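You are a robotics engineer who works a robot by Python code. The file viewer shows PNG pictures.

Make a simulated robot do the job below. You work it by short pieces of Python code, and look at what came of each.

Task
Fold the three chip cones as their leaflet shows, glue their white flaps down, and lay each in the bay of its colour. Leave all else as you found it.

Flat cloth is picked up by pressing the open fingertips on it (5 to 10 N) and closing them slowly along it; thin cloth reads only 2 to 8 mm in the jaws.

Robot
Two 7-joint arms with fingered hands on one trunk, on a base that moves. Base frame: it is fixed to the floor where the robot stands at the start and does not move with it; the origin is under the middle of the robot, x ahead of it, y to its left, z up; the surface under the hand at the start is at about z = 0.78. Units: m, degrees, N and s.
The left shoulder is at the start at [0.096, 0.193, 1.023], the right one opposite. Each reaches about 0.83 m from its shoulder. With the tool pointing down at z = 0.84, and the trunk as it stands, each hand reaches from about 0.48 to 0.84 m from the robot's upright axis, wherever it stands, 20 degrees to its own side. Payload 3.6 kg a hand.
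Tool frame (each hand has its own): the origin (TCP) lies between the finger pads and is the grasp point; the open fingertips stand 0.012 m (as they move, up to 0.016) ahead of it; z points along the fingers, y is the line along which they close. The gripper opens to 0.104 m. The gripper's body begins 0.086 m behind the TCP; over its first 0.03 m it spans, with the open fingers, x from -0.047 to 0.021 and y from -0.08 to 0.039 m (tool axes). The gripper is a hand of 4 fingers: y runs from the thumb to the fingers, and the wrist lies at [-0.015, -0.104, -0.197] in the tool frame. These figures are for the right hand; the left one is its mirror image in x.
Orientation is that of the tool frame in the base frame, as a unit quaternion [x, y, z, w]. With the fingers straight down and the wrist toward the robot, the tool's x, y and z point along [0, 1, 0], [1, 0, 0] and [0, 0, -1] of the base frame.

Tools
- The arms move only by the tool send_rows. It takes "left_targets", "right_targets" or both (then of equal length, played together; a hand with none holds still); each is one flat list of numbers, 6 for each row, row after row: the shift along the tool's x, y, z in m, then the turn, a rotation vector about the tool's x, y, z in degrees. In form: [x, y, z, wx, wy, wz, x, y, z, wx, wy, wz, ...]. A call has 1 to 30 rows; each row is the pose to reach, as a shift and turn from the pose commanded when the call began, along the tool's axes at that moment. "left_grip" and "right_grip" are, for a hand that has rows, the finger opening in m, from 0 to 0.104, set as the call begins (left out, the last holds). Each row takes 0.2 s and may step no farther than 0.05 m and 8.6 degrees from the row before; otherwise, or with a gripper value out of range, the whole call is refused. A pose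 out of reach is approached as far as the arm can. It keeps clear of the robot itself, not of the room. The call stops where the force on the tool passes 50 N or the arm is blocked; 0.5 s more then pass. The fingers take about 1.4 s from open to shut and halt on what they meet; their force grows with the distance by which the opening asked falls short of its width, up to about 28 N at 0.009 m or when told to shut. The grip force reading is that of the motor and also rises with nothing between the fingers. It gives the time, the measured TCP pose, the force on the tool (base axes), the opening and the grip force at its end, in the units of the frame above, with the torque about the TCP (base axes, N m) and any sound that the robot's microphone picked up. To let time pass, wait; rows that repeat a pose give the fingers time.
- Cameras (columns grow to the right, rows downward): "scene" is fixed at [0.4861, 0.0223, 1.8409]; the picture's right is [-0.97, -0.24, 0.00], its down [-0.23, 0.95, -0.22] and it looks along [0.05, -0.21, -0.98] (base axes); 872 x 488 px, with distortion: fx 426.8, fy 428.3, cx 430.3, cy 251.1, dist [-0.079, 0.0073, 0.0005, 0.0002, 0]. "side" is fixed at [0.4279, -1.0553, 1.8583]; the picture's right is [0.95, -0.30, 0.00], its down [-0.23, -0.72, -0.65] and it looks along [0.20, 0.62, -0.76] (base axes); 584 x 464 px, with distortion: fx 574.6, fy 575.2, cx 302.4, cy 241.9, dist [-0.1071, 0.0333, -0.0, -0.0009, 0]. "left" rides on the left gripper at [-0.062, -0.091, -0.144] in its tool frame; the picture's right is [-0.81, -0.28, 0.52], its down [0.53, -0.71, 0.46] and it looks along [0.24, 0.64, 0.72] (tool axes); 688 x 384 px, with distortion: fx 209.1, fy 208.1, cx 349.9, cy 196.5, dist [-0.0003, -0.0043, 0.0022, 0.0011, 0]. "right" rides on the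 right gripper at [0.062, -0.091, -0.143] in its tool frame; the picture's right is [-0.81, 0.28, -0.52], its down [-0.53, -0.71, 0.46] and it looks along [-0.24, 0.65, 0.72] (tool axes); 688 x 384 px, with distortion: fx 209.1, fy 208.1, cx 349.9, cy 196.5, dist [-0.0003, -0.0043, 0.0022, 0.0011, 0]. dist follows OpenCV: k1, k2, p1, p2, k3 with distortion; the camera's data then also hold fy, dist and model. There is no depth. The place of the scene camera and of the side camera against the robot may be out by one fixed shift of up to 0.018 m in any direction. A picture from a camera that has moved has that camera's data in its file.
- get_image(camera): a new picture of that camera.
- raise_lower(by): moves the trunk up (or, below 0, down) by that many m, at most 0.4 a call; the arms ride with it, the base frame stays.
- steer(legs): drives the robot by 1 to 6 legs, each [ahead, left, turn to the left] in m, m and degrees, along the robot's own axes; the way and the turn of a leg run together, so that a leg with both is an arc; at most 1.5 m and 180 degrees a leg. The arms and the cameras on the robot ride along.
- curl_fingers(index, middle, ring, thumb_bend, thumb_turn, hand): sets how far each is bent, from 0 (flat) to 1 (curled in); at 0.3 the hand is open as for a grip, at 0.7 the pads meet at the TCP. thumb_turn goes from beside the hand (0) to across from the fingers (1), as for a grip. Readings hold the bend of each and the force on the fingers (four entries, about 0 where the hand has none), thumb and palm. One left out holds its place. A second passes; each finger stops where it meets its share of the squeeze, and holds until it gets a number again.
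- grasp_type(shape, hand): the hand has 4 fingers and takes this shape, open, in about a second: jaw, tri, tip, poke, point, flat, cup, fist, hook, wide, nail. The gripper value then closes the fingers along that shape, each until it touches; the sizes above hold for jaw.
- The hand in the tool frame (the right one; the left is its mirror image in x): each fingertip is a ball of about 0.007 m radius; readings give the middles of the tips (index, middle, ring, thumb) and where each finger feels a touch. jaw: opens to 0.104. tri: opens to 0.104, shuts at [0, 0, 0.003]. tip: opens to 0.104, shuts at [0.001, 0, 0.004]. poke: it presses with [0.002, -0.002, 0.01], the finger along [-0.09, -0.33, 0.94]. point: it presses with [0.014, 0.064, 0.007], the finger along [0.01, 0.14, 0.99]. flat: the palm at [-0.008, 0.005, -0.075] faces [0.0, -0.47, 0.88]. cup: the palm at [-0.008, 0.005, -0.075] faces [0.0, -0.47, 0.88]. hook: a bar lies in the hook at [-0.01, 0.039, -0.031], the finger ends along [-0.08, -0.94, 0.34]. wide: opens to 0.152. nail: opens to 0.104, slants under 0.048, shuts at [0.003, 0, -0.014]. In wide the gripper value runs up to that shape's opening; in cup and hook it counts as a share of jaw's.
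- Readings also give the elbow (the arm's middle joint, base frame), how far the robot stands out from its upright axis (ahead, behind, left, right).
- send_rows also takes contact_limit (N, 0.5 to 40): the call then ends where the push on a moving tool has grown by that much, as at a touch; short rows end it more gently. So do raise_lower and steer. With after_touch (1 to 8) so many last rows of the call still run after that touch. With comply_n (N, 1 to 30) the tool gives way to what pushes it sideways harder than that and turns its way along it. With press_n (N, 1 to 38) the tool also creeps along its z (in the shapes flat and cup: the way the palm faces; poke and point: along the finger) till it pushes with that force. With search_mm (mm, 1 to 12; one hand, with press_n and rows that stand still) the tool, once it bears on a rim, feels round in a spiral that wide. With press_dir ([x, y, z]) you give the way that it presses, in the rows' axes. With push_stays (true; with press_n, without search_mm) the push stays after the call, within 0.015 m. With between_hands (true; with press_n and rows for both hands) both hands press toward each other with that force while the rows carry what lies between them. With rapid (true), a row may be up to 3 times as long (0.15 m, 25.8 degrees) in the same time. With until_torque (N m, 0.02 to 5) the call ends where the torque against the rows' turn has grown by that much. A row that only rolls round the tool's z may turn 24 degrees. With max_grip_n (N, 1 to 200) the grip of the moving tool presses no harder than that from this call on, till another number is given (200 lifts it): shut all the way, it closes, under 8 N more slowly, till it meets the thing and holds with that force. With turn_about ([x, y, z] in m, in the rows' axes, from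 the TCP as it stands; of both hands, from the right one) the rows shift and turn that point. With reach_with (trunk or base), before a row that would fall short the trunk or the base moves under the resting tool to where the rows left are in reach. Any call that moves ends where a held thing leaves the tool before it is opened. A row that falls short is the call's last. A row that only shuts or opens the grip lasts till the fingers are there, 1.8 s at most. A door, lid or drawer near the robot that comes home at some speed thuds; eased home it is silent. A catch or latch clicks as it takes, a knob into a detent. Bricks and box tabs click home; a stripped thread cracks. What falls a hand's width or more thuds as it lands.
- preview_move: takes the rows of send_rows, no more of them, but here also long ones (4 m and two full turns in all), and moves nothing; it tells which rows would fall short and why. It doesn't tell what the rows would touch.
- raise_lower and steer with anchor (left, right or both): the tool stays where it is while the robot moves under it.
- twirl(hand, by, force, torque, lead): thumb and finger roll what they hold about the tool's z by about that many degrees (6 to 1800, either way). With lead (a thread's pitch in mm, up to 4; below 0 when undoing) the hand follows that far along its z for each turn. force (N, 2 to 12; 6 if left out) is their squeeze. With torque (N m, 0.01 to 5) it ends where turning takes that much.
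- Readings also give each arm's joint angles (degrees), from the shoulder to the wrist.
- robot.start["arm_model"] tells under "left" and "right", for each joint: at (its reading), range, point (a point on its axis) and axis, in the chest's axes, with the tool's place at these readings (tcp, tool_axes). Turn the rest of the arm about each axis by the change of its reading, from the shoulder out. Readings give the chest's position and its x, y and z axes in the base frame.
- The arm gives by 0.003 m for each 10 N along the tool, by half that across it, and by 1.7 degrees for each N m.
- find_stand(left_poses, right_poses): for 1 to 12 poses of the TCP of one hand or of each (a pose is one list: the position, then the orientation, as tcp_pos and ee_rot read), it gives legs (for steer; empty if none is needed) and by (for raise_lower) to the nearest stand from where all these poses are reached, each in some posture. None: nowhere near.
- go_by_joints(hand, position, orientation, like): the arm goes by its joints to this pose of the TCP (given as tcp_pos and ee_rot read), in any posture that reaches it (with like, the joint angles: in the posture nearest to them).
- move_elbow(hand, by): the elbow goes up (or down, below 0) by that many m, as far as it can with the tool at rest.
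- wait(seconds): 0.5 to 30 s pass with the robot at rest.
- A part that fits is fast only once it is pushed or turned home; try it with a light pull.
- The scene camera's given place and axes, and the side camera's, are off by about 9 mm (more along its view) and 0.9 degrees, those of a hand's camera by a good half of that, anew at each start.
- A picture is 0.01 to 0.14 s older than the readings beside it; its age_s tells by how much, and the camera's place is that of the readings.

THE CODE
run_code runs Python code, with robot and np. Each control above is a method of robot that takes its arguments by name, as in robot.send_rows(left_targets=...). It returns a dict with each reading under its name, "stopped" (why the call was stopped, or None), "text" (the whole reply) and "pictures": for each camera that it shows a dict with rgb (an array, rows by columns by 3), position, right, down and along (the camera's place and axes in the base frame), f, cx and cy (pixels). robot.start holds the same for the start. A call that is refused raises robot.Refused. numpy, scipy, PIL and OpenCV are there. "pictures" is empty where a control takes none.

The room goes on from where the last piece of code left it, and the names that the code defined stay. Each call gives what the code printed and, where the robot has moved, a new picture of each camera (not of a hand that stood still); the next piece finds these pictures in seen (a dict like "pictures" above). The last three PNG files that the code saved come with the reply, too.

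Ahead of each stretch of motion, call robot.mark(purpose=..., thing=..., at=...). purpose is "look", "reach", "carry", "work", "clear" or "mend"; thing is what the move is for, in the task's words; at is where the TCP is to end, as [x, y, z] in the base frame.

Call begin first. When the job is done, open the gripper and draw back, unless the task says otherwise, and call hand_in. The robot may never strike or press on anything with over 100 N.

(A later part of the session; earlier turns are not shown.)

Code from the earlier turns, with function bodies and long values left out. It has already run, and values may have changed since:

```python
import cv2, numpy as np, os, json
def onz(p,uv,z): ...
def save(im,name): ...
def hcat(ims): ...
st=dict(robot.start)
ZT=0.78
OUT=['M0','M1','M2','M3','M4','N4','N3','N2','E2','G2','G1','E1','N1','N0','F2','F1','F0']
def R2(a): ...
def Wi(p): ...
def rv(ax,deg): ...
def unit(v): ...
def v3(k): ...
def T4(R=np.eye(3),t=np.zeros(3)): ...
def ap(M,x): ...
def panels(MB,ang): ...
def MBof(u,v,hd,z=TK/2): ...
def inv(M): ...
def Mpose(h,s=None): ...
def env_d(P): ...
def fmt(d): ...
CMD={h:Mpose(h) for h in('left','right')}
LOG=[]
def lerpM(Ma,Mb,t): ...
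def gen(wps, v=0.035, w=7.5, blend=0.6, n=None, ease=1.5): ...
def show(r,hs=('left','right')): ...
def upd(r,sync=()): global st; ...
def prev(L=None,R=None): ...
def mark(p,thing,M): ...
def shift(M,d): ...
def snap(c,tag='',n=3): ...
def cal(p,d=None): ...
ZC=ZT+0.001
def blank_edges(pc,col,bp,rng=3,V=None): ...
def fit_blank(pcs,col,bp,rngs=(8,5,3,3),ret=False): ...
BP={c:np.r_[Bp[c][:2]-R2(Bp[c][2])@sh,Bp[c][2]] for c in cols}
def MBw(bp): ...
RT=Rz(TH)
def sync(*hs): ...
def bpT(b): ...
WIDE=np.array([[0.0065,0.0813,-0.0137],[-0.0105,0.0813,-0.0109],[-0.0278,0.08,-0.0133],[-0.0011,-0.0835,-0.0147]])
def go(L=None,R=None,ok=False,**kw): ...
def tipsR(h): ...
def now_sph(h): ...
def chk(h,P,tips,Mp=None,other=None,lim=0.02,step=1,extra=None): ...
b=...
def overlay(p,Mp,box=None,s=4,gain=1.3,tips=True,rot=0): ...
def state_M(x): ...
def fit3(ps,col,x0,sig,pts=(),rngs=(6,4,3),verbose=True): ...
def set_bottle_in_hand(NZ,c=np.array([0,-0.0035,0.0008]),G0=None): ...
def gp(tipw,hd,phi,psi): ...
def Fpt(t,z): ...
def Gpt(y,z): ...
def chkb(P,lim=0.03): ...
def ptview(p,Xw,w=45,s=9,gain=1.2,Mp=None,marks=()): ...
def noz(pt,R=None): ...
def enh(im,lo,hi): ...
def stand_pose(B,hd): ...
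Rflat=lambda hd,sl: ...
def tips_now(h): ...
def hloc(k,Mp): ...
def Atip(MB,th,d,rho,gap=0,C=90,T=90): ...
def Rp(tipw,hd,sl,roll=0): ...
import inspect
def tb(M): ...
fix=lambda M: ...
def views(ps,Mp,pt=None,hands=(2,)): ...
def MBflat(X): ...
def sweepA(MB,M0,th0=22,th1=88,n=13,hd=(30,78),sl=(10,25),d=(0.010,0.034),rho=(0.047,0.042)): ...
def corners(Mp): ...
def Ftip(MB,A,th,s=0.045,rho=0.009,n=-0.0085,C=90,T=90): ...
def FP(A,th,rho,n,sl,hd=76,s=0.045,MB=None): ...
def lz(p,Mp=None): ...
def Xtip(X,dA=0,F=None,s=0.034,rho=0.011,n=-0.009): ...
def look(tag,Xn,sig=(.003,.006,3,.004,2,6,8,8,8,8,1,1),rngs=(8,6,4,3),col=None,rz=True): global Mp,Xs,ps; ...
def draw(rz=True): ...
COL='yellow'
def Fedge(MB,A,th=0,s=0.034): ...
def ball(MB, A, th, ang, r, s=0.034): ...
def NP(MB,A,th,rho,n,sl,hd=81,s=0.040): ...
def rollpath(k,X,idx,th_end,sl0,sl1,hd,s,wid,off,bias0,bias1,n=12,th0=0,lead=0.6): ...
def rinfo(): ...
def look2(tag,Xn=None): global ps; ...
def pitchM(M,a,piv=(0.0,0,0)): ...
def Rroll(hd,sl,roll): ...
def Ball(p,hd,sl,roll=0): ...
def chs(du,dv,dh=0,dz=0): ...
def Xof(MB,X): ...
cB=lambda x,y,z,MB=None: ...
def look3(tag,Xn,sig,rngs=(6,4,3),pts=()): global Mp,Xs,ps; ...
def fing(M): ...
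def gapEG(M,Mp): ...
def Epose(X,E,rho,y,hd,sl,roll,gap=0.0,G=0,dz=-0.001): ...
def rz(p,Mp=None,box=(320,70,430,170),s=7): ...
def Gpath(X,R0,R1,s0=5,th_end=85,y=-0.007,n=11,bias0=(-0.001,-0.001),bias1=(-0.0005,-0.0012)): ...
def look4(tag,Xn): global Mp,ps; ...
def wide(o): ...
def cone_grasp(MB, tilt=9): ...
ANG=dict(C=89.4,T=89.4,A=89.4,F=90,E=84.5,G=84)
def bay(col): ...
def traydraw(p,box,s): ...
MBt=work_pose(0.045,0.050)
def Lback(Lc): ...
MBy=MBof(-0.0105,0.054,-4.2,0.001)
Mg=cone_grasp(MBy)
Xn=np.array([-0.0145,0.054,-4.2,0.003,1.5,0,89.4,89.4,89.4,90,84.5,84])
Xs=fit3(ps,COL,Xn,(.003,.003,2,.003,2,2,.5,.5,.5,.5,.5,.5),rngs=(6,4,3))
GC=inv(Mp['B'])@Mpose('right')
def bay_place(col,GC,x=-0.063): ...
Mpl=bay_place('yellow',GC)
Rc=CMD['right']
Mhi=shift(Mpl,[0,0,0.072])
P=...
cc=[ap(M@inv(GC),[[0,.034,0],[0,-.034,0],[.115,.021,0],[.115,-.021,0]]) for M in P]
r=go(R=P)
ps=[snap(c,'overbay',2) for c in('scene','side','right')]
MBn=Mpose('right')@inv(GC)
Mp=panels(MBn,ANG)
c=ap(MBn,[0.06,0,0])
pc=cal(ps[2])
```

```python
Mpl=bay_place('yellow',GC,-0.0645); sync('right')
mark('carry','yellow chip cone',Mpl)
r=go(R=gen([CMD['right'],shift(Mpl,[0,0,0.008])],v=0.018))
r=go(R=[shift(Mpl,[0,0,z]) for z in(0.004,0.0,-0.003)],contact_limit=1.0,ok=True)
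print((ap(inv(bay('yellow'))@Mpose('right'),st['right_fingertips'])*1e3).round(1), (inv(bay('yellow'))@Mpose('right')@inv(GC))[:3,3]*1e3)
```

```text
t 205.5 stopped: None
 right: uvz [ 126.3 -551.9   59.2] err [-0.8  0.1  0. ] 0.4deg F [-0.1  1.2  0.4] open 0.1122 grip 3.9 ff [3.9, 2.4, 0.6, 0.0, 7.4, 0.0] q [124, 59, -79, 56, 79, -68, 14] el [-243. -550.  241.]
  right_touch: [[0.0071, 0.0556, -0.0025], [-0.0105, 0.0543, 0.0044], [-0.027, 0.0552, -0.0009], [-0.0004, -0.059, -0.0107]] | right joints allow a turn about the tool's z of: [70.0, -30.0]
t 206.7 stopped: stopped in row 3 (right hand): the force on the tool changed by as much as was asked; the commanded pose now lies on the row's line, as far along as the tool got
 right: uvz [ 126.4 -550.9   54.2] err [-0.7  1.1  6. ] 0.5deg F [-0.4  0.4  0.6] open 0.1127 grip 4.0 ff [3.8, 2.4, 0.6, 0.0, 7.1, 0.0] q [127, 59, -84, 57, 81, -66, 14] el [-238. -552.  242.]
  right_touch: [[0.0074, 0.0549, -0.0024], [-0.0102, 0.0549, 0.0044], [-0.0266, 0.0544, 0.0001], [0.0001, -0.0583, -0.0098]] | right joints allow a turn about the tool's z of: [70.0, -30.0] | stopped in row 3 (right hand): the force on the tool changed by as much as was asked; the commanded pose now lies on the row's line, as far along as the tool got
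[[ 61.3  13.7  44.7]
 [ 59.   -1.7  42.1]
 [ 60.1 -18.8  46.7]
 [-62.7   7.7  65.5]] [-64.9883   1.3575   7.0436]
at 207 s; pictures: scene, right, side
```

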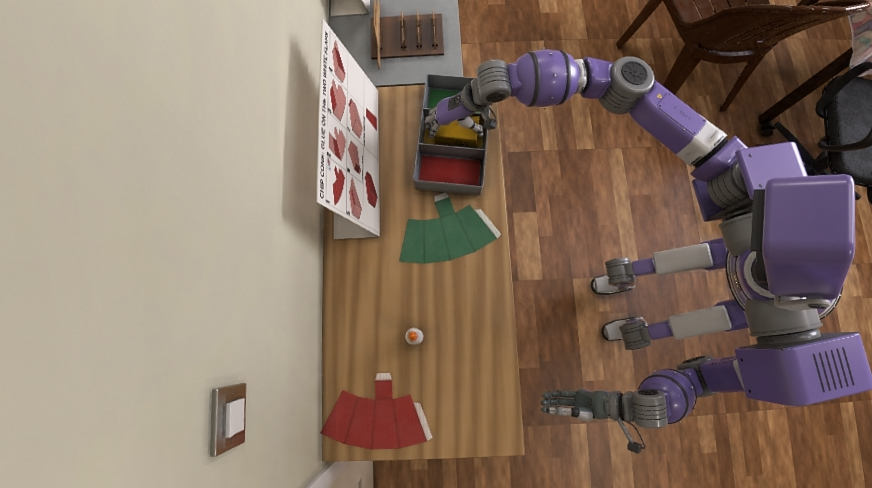

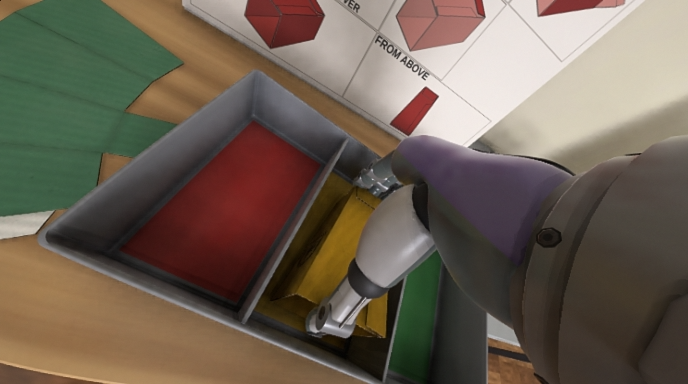

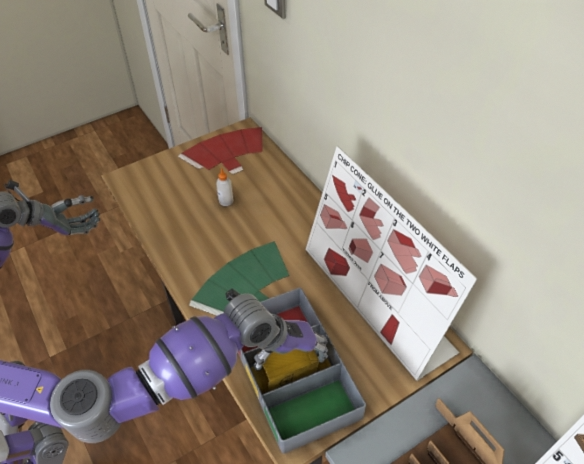

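```python
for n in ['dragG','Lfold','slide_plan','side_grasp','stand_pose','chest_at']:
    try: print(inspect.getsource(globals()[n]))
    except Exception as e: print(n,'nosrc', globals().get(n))
for l in LOG:
    if 'time_s' in l and 36<l['time_s']<54:
        M=Mpose('right',l); print(l['time_s'],(Wi(ap(M,l['right_fingertips']))*1e3).round(1)[:,2],l['right_finger forces'],l['right_wrist_force'],(RT.T@M[:3,:3])[2].round(3),l['right_bend'], l['right_fingertips'])
pcs=[cal(snap(c,'g',2)) for c in('scene','side','right')]
b=fit_blank(pcs,'green',BP['green']); print(bpT(b),bpT(BP['green']))
```

```text
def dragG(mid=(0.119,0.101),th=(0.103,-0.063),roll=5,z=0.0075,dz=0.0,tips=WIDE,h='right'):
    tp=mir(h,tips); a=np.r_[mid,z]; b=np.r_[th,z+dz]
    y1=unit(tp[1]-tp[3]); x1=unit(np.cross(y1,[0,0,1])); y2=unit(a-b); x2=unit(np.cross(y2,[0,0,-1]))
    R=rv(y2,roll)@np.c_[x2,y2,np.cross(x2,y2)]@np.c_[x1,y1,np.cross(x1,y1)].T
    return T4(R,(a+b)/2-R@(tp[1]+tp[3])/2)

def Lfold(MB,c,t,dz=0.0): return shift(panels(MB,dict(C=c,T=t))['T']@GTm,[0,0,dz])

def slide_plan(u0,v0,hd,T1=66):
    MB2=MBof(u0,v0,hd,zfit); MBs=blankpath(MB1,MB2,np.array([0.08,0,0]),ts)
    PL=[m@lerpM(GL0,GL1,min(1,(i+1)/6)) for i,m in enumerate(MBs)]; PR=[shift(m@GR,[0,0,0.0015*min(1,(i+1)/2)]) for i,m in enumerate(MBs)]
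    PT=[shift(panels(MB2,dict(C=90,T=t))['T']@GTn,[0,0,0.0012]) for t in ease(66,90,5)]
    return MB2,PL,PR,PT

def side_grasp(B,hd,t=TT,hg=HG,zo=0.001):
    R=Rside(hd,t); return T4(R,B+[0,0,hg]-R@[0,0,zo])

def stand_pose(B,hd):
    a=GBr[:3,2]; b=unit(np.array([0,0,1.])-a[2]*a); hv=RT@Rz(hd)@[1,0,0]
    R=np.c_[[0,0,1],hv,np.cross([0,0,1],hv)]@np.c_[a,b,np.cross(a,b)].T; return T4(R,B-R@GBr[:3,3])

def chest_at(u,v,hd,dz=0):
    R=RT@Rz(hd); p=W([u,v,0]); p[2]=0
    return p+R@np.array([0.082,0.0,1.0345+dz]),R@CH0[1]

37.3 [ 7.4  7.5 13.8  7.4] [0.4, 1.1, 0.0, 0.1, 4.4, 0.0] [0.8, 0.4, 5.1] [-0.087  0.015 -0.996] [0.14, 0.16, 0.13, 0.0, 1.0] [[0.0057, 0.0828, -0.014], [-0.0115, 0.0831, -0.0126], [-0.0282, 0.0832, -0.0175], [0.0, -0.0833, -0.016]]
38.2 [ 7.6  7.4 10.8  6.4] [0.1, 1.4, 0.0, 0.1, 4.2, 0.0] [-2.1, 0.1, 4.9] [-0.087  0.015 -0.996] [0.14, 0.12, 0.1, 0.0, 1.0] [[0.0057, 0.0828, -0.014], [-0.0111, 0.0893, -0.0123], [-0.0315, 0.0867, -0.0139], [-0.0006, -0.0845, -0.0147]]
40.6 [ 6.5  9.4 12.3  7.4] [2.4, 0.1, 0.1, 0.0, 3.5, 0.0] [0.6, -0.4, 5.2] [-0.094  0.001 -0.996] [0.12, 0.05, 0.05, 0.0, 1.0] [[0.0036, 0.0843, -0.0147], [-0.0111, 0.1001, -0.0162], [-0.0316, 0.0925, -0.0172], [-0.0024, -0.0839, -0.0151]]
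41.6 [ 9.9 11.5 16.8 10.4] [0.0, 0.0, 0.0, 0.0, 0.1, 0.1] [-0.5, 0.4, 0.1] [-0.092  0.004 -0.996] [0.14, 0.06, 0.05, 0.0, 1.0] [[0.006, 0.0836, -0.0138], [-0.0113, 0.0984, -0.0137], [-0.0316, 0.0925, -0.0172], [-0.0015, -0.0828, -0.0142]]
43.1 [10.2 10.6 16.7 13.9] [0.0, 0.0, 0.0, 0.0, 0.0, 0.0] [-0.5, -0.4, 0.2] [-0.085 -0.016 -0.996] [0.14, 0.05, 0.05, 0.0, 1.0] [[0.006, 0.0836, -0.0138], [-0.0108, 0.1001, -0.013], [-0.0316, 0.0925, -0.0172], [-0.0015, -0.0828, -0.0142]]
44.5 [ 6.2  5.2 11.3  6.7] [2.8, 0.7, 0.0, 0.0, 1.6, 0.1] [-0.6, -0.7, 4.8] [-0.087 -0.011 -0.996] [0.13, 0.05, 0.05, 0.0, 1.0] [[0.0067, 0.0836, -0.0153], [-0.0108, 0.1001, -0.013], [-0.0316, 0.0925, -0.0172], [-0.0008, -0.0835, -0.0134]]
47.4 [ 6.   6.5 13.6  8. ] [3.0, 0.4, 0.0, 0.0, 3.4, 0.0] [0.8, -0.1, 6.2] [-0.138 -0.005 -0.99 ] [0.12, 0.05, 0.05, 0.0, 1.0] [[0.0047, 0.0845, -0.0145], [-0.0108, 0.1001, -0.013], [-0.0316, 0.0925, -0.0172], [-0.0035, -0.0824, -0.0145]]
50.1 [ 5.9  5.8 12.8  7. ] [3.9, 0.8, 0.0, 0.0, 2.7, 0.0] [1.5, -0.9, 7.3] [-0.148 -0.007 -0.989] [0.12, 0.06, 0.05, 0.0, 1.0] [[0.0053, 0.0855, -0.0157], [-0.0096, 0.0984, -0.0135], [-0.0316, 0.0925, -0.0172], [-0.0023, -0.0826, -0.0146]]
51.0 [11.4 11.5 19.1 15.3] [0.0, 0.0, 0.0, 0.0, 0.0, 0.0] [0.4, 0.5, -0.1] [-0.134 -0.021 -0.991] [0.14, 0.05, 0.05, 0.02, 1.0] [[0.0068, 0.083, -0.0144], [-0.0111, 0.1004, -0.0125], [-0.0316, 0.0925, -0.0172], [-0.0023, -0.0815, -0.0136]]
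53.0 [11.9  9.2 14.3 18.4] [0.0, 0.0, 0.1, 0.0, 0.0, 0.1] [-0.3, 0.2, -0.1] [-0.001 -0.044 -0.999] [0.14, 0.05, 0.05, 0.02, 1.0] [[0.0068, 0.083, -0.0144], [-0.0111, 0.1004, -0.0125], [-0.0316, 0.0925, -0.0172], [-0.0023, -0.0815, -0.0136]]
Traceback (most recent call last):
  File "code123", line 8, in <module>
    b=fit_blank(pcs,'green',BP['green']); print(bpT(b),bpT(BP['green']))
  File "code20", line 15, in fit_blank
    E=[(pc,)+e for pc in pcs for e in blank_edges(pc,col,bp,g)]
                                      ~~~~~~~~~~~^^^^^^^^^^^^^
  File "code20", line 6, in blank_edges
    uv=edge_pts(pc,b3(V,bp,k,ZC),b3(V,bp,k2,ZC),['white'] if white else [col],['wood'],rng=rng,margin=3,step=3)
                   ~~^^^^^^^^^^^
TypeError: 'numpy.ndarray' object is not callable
at 207 s; pictures: none, as the robot has not moved
```

```python
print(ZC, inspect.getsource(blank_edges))
def b3(V,bp,k,z): return np.r_[np.asarray(bp[:2])+R2(bp[2])@V[k],z]
bg=fit_blank(pcs,'green',BP['green']); print(bpT(bg),bpT(BP['green']))
for i in range(3): print(bpT(fit_blank(pcs[i:i+1],'green',bg,rngs=(3,3))))
```

```text
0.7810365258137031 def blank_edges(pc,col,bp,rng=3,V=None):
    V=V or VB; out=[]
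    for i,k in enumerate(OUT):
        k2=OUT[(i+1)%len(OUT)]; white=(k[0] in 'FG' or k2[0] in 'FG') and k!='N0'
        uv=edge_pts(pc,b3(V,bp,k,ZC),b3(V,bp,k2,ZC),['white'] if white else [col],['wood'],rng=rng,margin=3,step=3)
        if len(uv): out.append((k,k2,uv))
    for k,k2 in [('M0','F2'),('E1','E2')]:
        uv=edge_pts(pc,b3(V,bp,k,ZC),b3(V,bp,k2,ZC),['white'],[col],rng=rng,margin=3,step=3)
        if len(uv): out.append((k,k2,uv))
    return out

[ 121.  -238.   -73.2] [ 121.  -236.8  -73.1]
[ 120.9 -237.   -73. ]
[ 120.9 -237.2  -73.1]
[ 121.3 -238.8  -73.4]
at 207 s; pictures: none, as the robot has not moved
```

```python
TPD=np.array([[0.006,0.0836,-0.0138],[-0.0111,0.1001,-0.013],[-0.0316,0.0925,-0.0172],[-0.0015,-0.0828,-0.0142]])
def dragG2(idx=(0.112,0.102),th=(0.104,-0.064),roll=8,z=0.0065,dz=0.0005):
    tp=TPD; a=np.r_[idx,z]; b=np.r_[th,z+dz]
    y1=unit(tp[0]-tp[3]); x1=unit(np.cross(y1,[0,0,1])); y2=unit(a-b); x2=unit(np.cross(y2,[0,0,-1]))
    R=rv(y2,roll)@np.c_[x2,y2,np.cross(x2,y2)]@np.c_[x1,y1,np.cross(x1,y1)].T
    return T4(R,(a+b)/2-R@(tp[0]+tp[3])/2)
GD2=dragG2(); print(GD2,(ap(GD2,TPD)*1e3).round(1))
MBg=MBw(bg); Md=MBg@GD2; sync('right'); Rc=CMD['right']
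Mup=shift(Rc,[0,0,0.048]); P1=[Rc,Rc]+gen([Rc,Mup],v=0.016,n=4)
Mhov=shift(Md,[0,0,0.007])
P2=gen([Mup,shift(lerpM(Mup,Md,0.25),[0,0,0.03]),shift(lerpM(Mup,Md,0.85),[0,0.01,0.075]),shift(Md,[0,0,0.035]),Mhov],v=0.028,ease=2)
Mpb=panels(bay('yellow')@T4(t=[-0.0645,0,0.005]),ANG)
chk('right',P2,WIDE,Mp=Mpb); prev(R=P1+P2)
pv=np.array([0.108,0.019,0]); 
def dragpath(MBa_,MBb_,mid=None,v=0.016,w=4):
    f=lambda M: M@T4(t=pv); wps=[f(MBa_)]+[f(m) for m in(mid or [])]+[f(MBb_)]
    return [M@T4(t=-pv) for M in gen(wps,v=v,w=w,ease=2.5)]
mid=[T4(MBg[:3,:3],MBg[:3,3]+RT@[-0.008,0.04,0])]
MBs=dragpath(MBg,MBt,mid); print(len(MBs))
PD=[m@GD2 for m in MBs]; chk('right',PD,TPD,other=now_sph('left'))
OUTP=np.vstack([np.linspace(v3(OUT[i]),v3(OUT[(i+1)%len(OUT)]),6) for i in range(len(OUT))])
for k in('tray','bottle','leaflet'): print(k,np.round([env_d(ap(m,OUTP))[k].min()*1e3 for m in MBs[::3]]))
```

```text
[[-0.9859  0.093  -0.139   0.1082]
 [ 0.093   0.9956  0.0061  0.0185]
 [ 0.139  -0.0069 -0.9903 -0.0074]
 [ 0.      0.      0.      1.    ]] [[112.  102.2   6.5]
 [130.3 117.    3.2]
 [150.4 107.5   4.6]
 [104.  -64.2   7. ]]
right 13 rows margin 38 maxstep 4 (array([132.,  58., -84.,  55.,  81., -72.,  13.]), array([118.,  46., -84.,  64.,  82., -50.,  18.]))
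    table:2(ring7@12)
preview: every row is in reach
right fingertips at the last pose, as now bent (base frame): [[0.613, -0.246, 0.777], [0.618, -0.261, 0.772], [0.626, -0.276, 0.775], [0.503, -0.309, 0.781]]
28
right 28 rows no ik at 24 None
    table:-3(mid7@0)
tray [  1.  39.  81. 126. 159. 190. 225. 261. 290. 305.]
bottle [164. 124.  67.  35.  55.  57.  83.  84.  97. 113.]
leaflet [ 67.  85. 115. 164. 187. 220. 253. 294. 340. 356.]
at 207 s; pictures: scene, side
```

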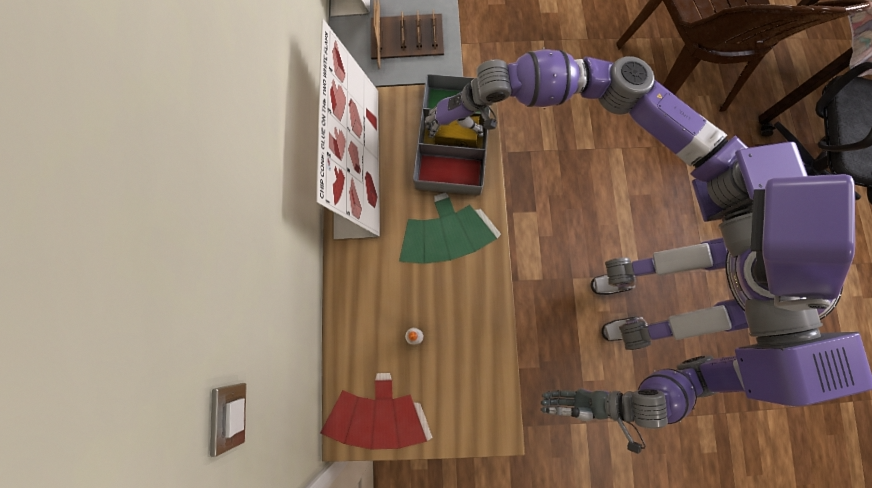

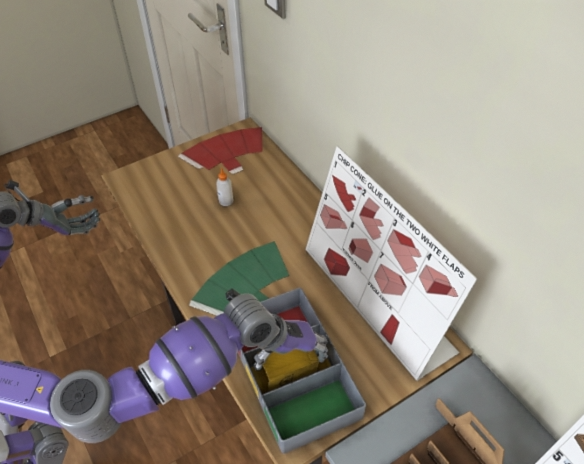

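```python
GD2=dragG2(roll=-8); print(GD2,(ap(GD2,TPD)*1e3).round(1))
Md=MBg@GD2; Mhov=shift(Md,[0,0,0.007])
P2=gen([Mup,shift(lerpM(Mup,Md,0.25),[0,0,0.03]),shift(lerpM(Mup,Md,0.85),[0,0.01,0.075]),shift(Md,[0,0,0.035]),Mhov],v=0.028,ease=2)
chk('right',P2,WIDE,Mp=Mpb); prev(R=P1+P2)
PD=[m@GD2 for m in MBs]; chk('right',PD,TPD,other=now_sph('left'));
```

```text
[[-0.986   0.0923  0.139   0.1121]
 [ 0.0922  0.9957 -0.0073  0.0183]
 [-0.1391  0.0056 -0.9903 -0.0068]
 [ 0.      0.      0.      1.    ]] [[112.  102.2   6.5]
 [130.5 117.    8.2]
 [149.4 107.6  15.1]
 [104.  -64.2   7. ]]
right 13 rows margin 38 maxstep 3 (array([132.,  58., -84.,  56.,  81., -72.,  13.]), array([120.,  44., -86.,  71.,  62., -57.,  28.]))
    table:6(mid7@12)
preview: every row is in reach
right fingertips at the last pose, as now bent (base frame): [[0.615, -0.249, 0.777], [0.621, -0.265, 0.776], [0.628, -0.279, 0.784], [0.505, -0.311, 0.781]]
right 28 rows margin 26 maxstep 5 (array([121.,  44., -90.,  71.,  62., -55.,  29.]), array([120.,   3., -86.,  48., 104., -55., -49.]))
    table:0(idx7@0)
at 207 s; pictures: scene, side
```

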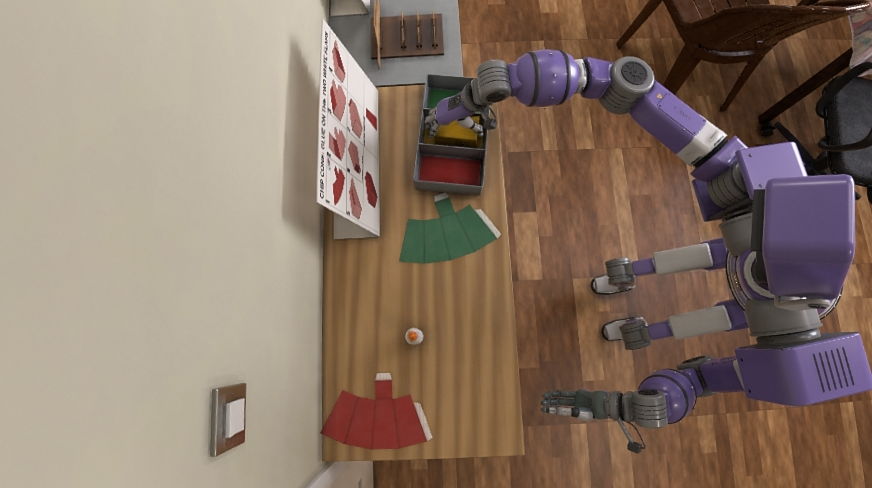

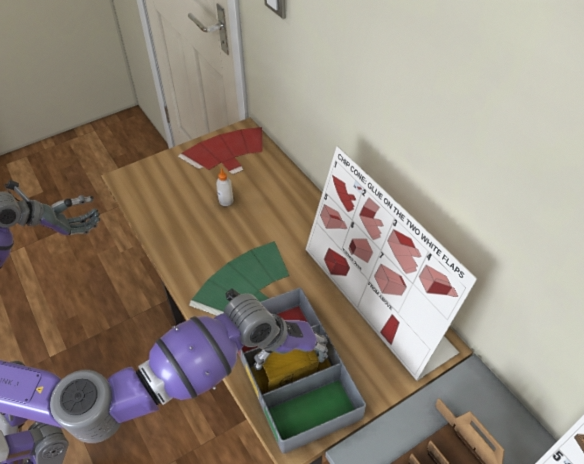

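```python
mark('clear','yellow chip cone',Mup)
r=go(R=P1,right_grip=0.121,max_grip_n=200)
mark('reach','green chip cone',Md)
r=go(R=P2,right_grip=0.152)
r=upd(robot.curl_fingers(middle=0.04,ring=0.04,hand='right')); show(r,['right'])
print(st['right_fingertips'],(ap(inv(MBg)@Mpose('right'),st['right_fingertips'])*1e3).round(1))
ps=[snap(c,'bay',2) for c in('scene','side','right')]; c=ap(bay('yellow'),[0,0,0.03])
save(hcat([ptview(ps[0],c,50,7),ptview(ps[1],c,70,5)]),'a.png'); save(overlay(ps[2],panels(MBg,{}),None,2),'c.png')
```

```text
t 209.0 stopped: None
 right: uvz [ 127.5 -550.1  102.3] err [1.  0.8 0.1] 0.1deg F [ 0.4  0.7 -0.5] open 0.1208 grip 0.0 ff [0.0, 0.1, 0.1, 0.0, 0.0, 0.1] q [132, 58, -82, 54, 80, -73, 13] el [-235. -546.  258.]
  right joints allow a turn about the tool's z of: [70.0, -30.0]
t 212.0 stopped: None
 right: uvz [ 168.  -340.6   -0.2] err [-2.9 -0.6 -1. ] 0.2deg F [-0.  -0.1  0.6] open 0.1508 grip 0.2 ff [0.0, 0.0, 0.0, 0.0, 0.0, 0.0] q [121, 44, -88, 72, 63, -56, 28] el [-189. -489.  216.]
  right joints allow a turn about the tool's z of: [90.0, -50.0]
t 213.3 stopped: None
 right: uvz [ 169.  -341.5   -1. ] err [-1.9 -1.5 -1.8] 0.1deg F [ 0.1 -0.3  0. ] open 0.1509 grip 0.0 ff [0.0, 0.0, 0.1, 0.1, 0.1, 0.0] q [121, 44, -88, 72, 62, -56, 29] el [-188. -488.  214.]
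  left_mean force: [0.11, 0.08, -0.09] | right_mean force: [-0.73, -0.31, 2.03]
[[0.0063, 0.0824, -0.0138], [-0.0106, 0.0919, -0.0091], [-0.0325, 0.0927, -0.018], [0.0009, -0.084, -0.0152]] [[112.5  98.7  11.7]
 [130.7 106.6   9.5]
 [151.2 105.4  21.3]
 [102.1 -67.4  12.8]]
box (np.int64(404), np.int64(83), np.int64(504), np.int64(183))
box (np.int64(220), np.int64(295), np.int64(360), np.int64(435))
at 213 s; pictures: scene, right, side, a.png, c.png
```

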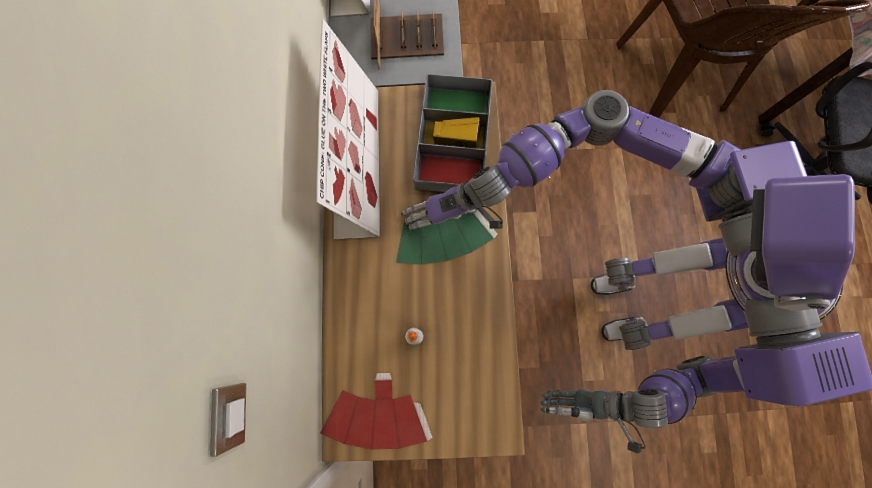

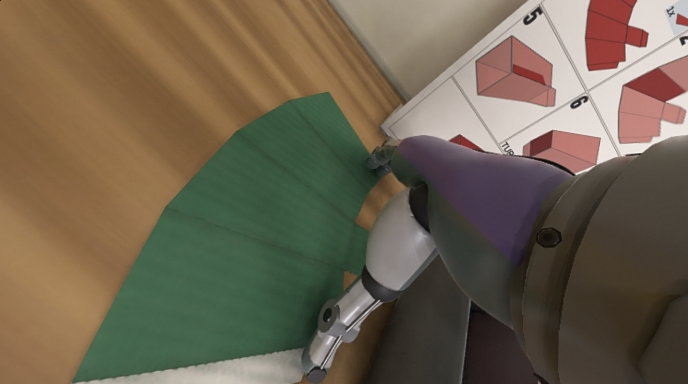

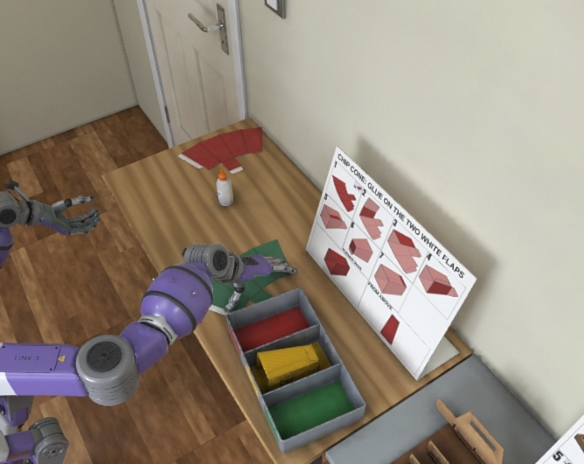

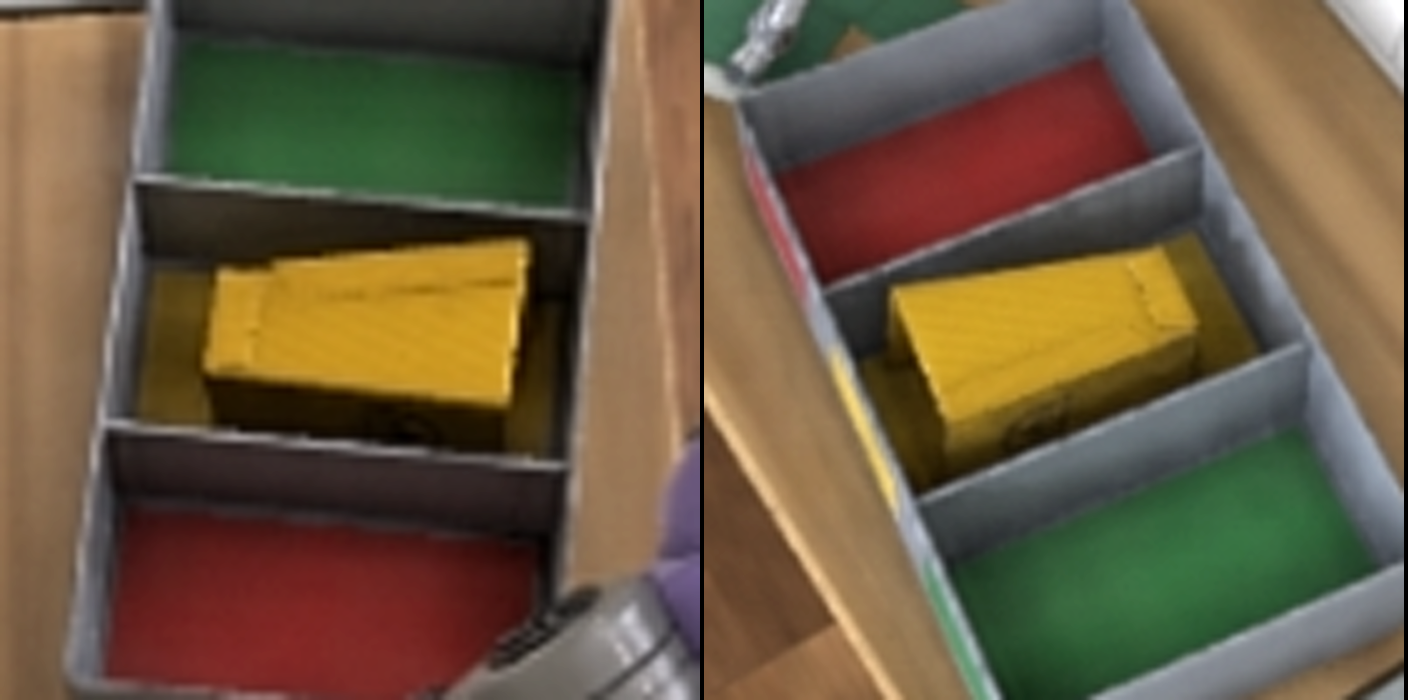

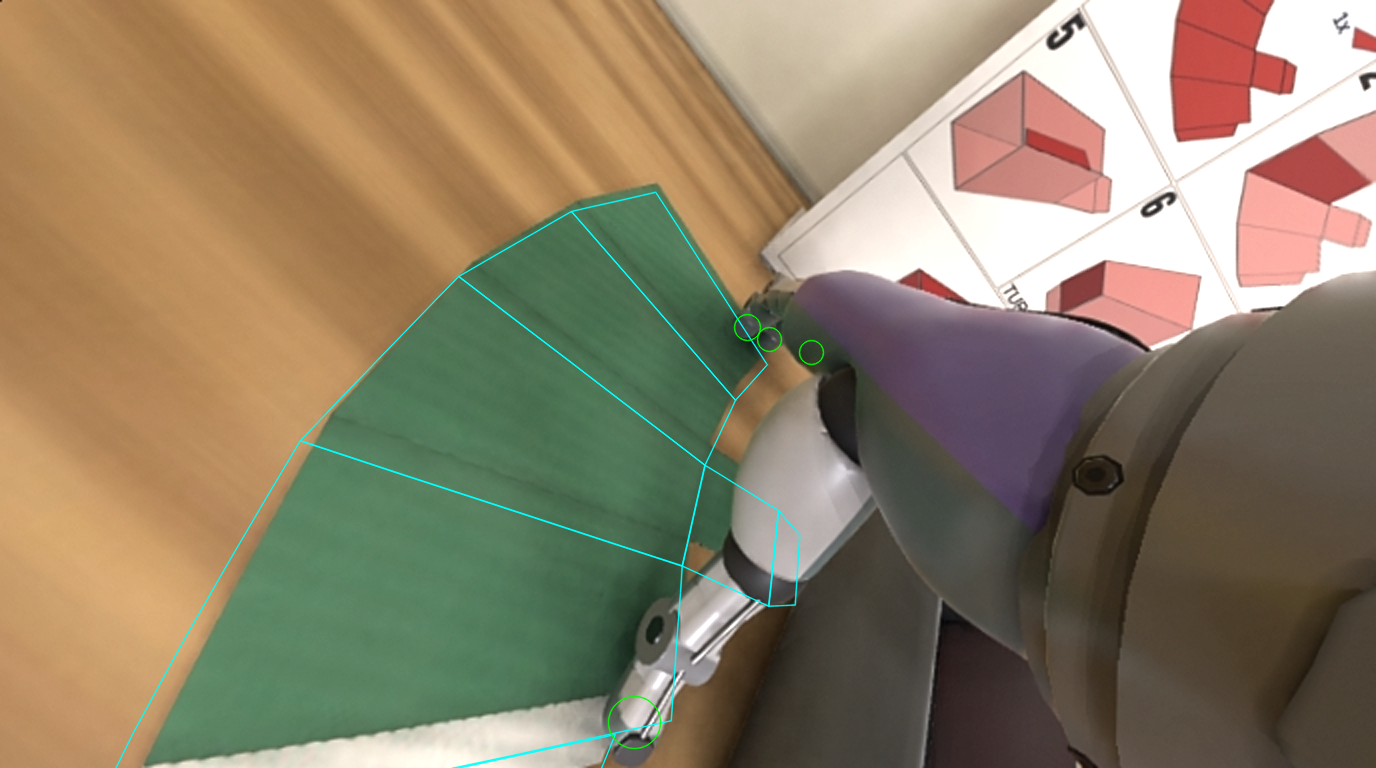

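```python
import inspect
import dis
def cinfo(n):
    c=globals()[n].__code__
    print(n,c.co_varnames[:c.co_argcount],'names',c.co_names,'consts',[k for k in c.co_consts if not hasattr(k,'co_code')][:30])
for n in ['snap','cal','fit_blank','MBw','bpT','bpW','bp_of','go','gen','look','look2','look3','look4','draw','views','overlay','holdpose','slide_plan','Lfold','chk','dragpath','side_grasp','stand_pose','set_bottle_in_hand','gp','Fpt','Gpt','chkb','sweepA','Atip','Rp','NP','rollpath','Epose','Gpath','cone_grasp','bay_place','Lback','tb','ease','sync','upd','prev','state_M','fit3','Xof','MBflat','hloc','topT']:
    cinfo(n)
print(bg, tb(MBg))
```

```text
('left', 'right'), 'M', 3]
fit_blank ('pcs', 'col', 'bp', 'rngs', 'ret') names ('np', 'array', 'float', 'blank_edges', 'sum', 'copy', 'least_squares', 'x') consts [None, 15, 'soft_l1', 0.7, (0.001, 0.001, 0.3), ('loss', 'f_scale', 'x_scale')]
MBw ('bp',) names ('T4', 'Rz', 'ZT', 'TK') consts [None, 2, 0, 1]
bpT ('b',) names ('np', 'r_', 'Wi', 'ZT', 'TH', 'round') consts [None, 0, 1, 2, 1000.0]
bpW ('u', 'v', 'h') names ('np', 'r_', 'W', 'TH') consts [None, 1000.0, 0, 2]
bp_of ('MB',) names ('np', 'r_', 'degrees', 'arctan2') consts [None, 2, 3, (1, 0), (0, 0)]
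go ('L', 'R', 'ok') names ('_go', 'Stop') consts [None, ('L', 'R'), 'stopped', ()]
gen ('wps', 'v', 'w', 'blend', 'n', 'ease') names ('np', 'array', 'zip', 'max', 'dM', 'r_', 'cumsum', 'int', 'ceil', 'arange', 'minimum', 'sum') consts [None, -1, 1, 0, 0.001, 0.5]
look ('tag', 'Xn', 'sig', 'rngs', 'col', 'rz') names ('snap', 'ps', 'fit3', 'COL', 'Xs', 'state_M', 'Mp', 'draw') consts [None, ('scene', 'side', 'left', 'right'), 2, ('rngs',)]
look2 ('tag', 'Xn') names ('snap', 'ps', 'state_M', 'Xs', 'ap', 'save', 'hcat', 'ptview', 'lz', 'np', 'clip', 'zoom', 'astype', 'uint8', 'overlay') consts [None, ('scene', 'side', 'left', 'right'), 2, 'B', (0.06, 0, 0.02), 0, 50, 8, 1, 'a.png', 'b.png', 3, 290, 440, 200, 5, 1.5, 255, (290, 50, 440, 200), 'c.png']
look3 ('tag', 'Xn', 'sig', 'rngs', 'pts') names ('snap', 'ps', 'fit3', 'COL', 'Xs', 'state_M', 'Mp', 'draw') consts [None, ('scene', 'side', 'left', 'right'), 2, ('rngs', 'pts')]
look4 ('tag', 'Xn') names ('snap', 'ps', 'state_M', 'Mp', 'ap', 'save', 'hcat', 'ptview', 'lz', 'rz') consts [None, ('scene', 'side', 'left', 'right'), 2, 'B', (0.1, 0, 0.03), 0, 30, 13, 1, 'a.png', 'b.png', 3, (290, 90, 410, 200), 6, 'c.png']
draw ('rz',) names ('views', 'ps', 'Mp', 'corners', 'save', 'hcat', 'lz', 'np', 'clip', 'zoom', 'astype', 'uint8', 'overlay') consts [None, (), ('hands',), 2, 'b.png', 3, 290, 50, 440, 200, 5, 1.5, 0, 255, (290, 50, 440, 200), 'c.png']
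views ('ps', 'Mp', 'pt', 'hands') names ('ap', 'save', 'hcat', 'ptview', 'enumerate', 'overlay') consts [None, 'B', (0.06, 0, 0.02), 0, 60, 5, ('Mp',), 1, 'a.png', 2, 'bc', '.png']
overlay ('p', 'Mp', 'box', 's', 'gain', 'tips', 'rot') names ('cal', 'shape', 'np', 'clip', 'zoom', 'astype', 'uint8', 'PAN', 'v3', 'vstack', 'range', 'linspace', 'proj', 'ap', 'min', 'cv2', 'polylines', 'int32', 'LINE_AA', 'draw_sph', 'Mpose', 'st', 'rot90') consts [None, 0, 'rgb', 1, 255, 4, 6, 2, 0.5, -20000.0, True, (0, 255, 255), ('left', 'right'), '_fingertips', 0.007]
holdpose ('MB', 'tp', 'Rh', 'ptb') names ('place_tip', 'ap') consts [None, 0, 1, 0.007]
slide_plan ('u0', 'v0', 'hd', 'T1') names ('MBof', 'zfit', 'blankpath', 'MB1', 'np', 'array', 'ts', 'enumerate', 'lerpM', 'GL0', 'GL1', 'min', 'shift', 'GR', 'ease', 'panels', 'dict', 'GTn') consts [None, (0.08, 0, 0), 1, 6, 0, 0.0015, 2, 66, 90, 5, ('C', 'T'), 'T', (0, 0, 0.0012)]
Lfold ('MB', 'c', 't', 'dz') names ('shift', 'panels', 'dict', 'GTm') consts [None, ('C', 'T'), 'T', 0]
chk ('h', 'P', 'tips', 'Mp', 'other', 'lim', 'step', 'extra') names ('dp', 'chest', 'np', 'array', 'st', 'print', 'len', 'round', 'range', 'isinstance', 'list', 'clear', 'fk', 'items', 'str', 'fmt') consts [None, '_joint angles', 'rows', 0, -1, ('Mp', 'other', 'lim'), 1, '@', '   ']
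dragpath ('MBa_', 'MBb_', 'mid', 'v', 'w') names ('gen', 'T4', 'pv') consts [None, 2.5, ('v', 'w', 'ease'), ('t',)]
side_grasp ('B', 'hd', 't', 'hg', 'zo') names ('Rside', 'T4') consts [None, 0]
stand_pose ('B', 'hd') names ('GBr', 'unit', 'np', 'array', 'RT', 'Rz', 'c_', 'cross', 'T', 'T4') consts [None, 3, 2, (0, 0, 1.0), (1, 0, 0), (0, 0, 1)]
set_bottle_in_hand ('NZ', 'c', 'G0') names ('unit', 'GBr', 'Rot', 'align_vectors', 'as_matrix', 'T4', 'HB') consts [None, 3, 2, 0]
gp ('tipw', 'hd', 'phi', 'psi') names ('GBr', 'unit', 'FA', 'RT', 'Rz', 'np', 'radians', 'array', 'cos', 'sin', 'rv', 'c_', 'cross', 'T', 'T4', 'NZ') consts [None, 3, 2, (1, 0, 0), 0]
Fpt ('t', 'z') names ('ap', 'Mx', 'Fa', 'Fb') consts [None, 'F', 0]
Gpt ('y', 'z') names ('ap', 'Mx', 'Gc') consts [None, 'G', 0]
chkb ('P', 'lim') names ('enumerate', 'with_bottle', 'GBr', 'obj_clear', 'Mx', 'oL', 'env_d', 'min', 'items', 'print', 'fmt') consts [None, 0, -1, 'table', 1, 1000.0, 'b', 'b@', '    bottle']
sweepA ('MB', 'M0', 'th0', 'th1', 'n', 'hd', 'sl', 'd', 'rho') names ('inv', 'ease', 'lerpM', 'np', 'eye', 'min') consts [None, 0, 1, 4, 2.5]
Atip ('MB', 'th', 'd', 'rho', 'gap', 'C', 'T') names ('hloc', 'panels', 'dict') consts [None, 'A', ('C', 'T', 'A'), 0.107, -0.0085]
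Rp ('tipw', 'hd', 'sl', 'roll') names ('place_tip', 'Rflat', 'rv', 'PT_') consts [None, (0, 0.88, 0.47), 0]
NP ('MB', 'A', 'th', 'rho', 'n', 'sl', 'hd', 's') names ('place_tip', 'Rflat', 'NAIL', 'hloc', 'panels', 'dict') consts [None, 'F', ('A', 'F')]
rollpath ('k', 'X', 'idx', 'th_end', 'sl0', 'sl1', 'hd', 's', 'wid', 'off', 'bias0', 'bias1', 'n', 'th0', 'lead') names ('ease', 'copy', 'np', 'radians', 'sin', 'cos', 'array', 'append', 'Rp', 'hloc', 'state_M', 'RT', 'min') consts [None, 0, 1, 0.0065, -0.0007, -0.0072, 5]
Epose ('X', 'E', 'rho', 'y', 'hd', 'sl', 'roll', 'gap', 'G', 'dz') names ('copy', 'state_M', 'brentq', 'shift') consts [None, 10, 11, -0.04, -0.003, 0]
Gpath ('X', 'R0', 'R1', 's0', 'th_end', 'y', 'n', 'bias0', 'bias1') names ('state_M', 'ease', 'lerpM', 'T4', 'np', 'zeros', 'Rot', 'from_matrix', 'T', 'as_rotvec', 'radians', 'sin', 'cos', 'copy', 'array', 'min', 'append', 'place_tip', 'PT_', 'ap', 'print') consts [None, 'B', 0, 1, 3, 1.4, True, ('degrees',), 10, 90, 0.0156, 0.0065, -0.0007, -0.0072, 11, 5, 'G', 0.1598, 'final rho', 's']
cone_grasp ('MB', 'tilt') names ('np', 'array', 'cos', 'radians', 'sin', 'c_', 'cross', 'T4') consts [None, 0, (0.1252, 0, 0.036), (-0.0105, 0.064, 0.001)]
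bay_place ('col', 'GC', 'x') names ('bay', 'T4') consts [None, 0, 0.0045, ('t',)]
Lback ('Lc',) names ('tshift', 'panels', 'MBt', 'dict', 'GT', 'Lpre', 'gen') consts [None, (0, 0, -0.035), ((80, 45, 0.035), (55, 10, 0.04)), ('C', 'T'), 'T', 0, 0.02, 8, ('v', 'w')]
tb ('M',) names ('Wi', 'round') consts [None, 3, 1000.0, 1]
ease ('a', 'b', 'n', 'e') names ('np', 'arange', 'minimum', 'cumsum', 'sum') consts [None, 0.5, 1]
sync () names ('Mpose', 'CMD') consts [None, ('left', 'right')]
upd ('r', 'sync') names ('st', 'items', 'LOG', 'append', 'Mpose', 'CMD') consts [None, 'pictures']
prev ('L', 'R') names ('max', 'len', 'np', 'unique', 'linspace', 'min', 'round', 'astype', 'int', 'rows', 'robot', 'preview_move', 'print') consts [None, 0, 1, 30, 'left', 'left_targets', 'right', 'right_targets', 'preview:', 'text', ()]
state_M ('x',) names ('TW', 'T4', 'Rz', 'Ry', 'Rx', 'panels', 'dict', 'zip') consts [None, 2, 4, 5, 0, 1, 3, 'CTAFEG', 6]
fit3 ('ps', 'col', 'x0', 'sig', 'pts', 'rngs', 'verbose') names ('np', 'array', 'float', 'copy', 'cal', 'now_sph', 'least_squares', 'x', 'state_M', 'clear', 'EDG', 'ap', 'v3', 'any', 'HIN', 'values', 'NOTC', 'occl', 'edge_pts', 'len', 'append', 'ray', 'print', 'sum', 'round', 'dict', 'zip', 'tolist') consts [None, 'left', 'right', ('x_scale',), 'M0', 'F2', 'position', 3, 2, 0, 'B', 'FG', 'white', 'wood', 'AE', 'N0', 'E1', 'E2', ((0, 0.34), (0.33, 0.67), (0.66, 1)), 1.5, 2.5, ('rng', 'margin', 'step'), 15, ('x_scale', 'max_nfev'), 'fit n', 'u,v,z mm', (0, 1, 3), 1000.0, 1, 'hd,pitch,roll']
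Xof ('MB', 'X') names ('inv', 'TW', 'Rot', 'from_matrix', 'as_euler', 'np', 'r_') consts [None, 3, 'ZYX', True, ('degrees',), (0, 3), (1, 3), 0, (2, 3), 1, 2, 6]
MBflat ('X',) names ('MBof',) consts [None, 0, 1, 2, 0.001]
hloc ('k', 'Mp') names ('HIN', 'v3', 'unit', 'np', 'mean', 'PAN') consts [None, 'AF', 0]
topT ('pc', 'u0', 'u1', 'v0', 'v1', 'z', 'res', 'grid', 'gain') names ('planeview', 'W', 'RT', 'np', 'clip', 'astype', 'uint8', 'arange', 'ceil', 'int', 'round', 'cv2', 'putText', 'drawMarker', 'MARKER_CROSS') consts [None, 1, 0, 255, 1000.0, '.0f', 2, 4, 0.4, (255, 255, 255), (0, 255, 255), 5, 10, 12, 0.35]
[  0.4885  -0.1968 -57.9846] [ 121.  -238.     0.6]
at 213 s; pictures: none, as the robot has not moved
```

```python
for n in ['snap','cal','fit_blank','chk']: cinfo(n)
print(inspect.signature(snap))
ps=[snap(c,'g0') for c in ('scene','side','left','right')]
pcs=[cal(p) for p in ps[:2]]
bg2=fit_blank(pcs,'green',bg,rngs=(10,6,3))
print(bg2,bpT(bg2),bpT(bg))
MBg2=MBw(bg2)
Mp=panels(MBg2,{})
save(overlay(ps[0],Mp,box=(300,150,560,400),s=4),'a.png')
save(overlay(ps[3],Mp,s=2),'b.png')
```

```text
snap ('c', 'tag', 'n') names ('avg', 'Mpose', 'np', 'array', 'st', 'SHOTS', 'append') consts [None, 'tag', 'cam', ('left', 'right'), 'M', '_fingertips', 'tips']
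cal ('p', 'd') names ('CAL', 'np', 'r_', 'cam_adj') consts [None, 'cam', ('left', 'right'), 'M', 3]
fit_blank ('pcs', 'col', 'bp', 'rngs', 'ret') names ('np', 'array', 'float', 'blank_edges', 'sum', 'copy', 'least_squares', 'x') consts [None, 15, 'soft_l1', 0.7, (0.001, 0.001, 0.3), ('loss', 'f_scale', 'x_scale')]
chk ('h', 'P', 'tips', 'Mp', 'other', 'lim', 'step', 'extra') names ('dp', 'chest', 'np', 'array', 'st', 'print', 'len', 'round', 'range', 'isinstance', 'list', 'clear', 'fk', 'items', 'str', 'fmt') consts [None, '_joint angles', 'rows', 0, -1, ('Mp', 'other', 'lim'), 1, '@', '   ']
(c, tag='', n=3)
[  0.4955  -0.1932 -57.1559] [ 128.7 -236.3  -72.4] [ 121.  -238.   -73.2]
at 213 s; pictures: a.png, b.png
```

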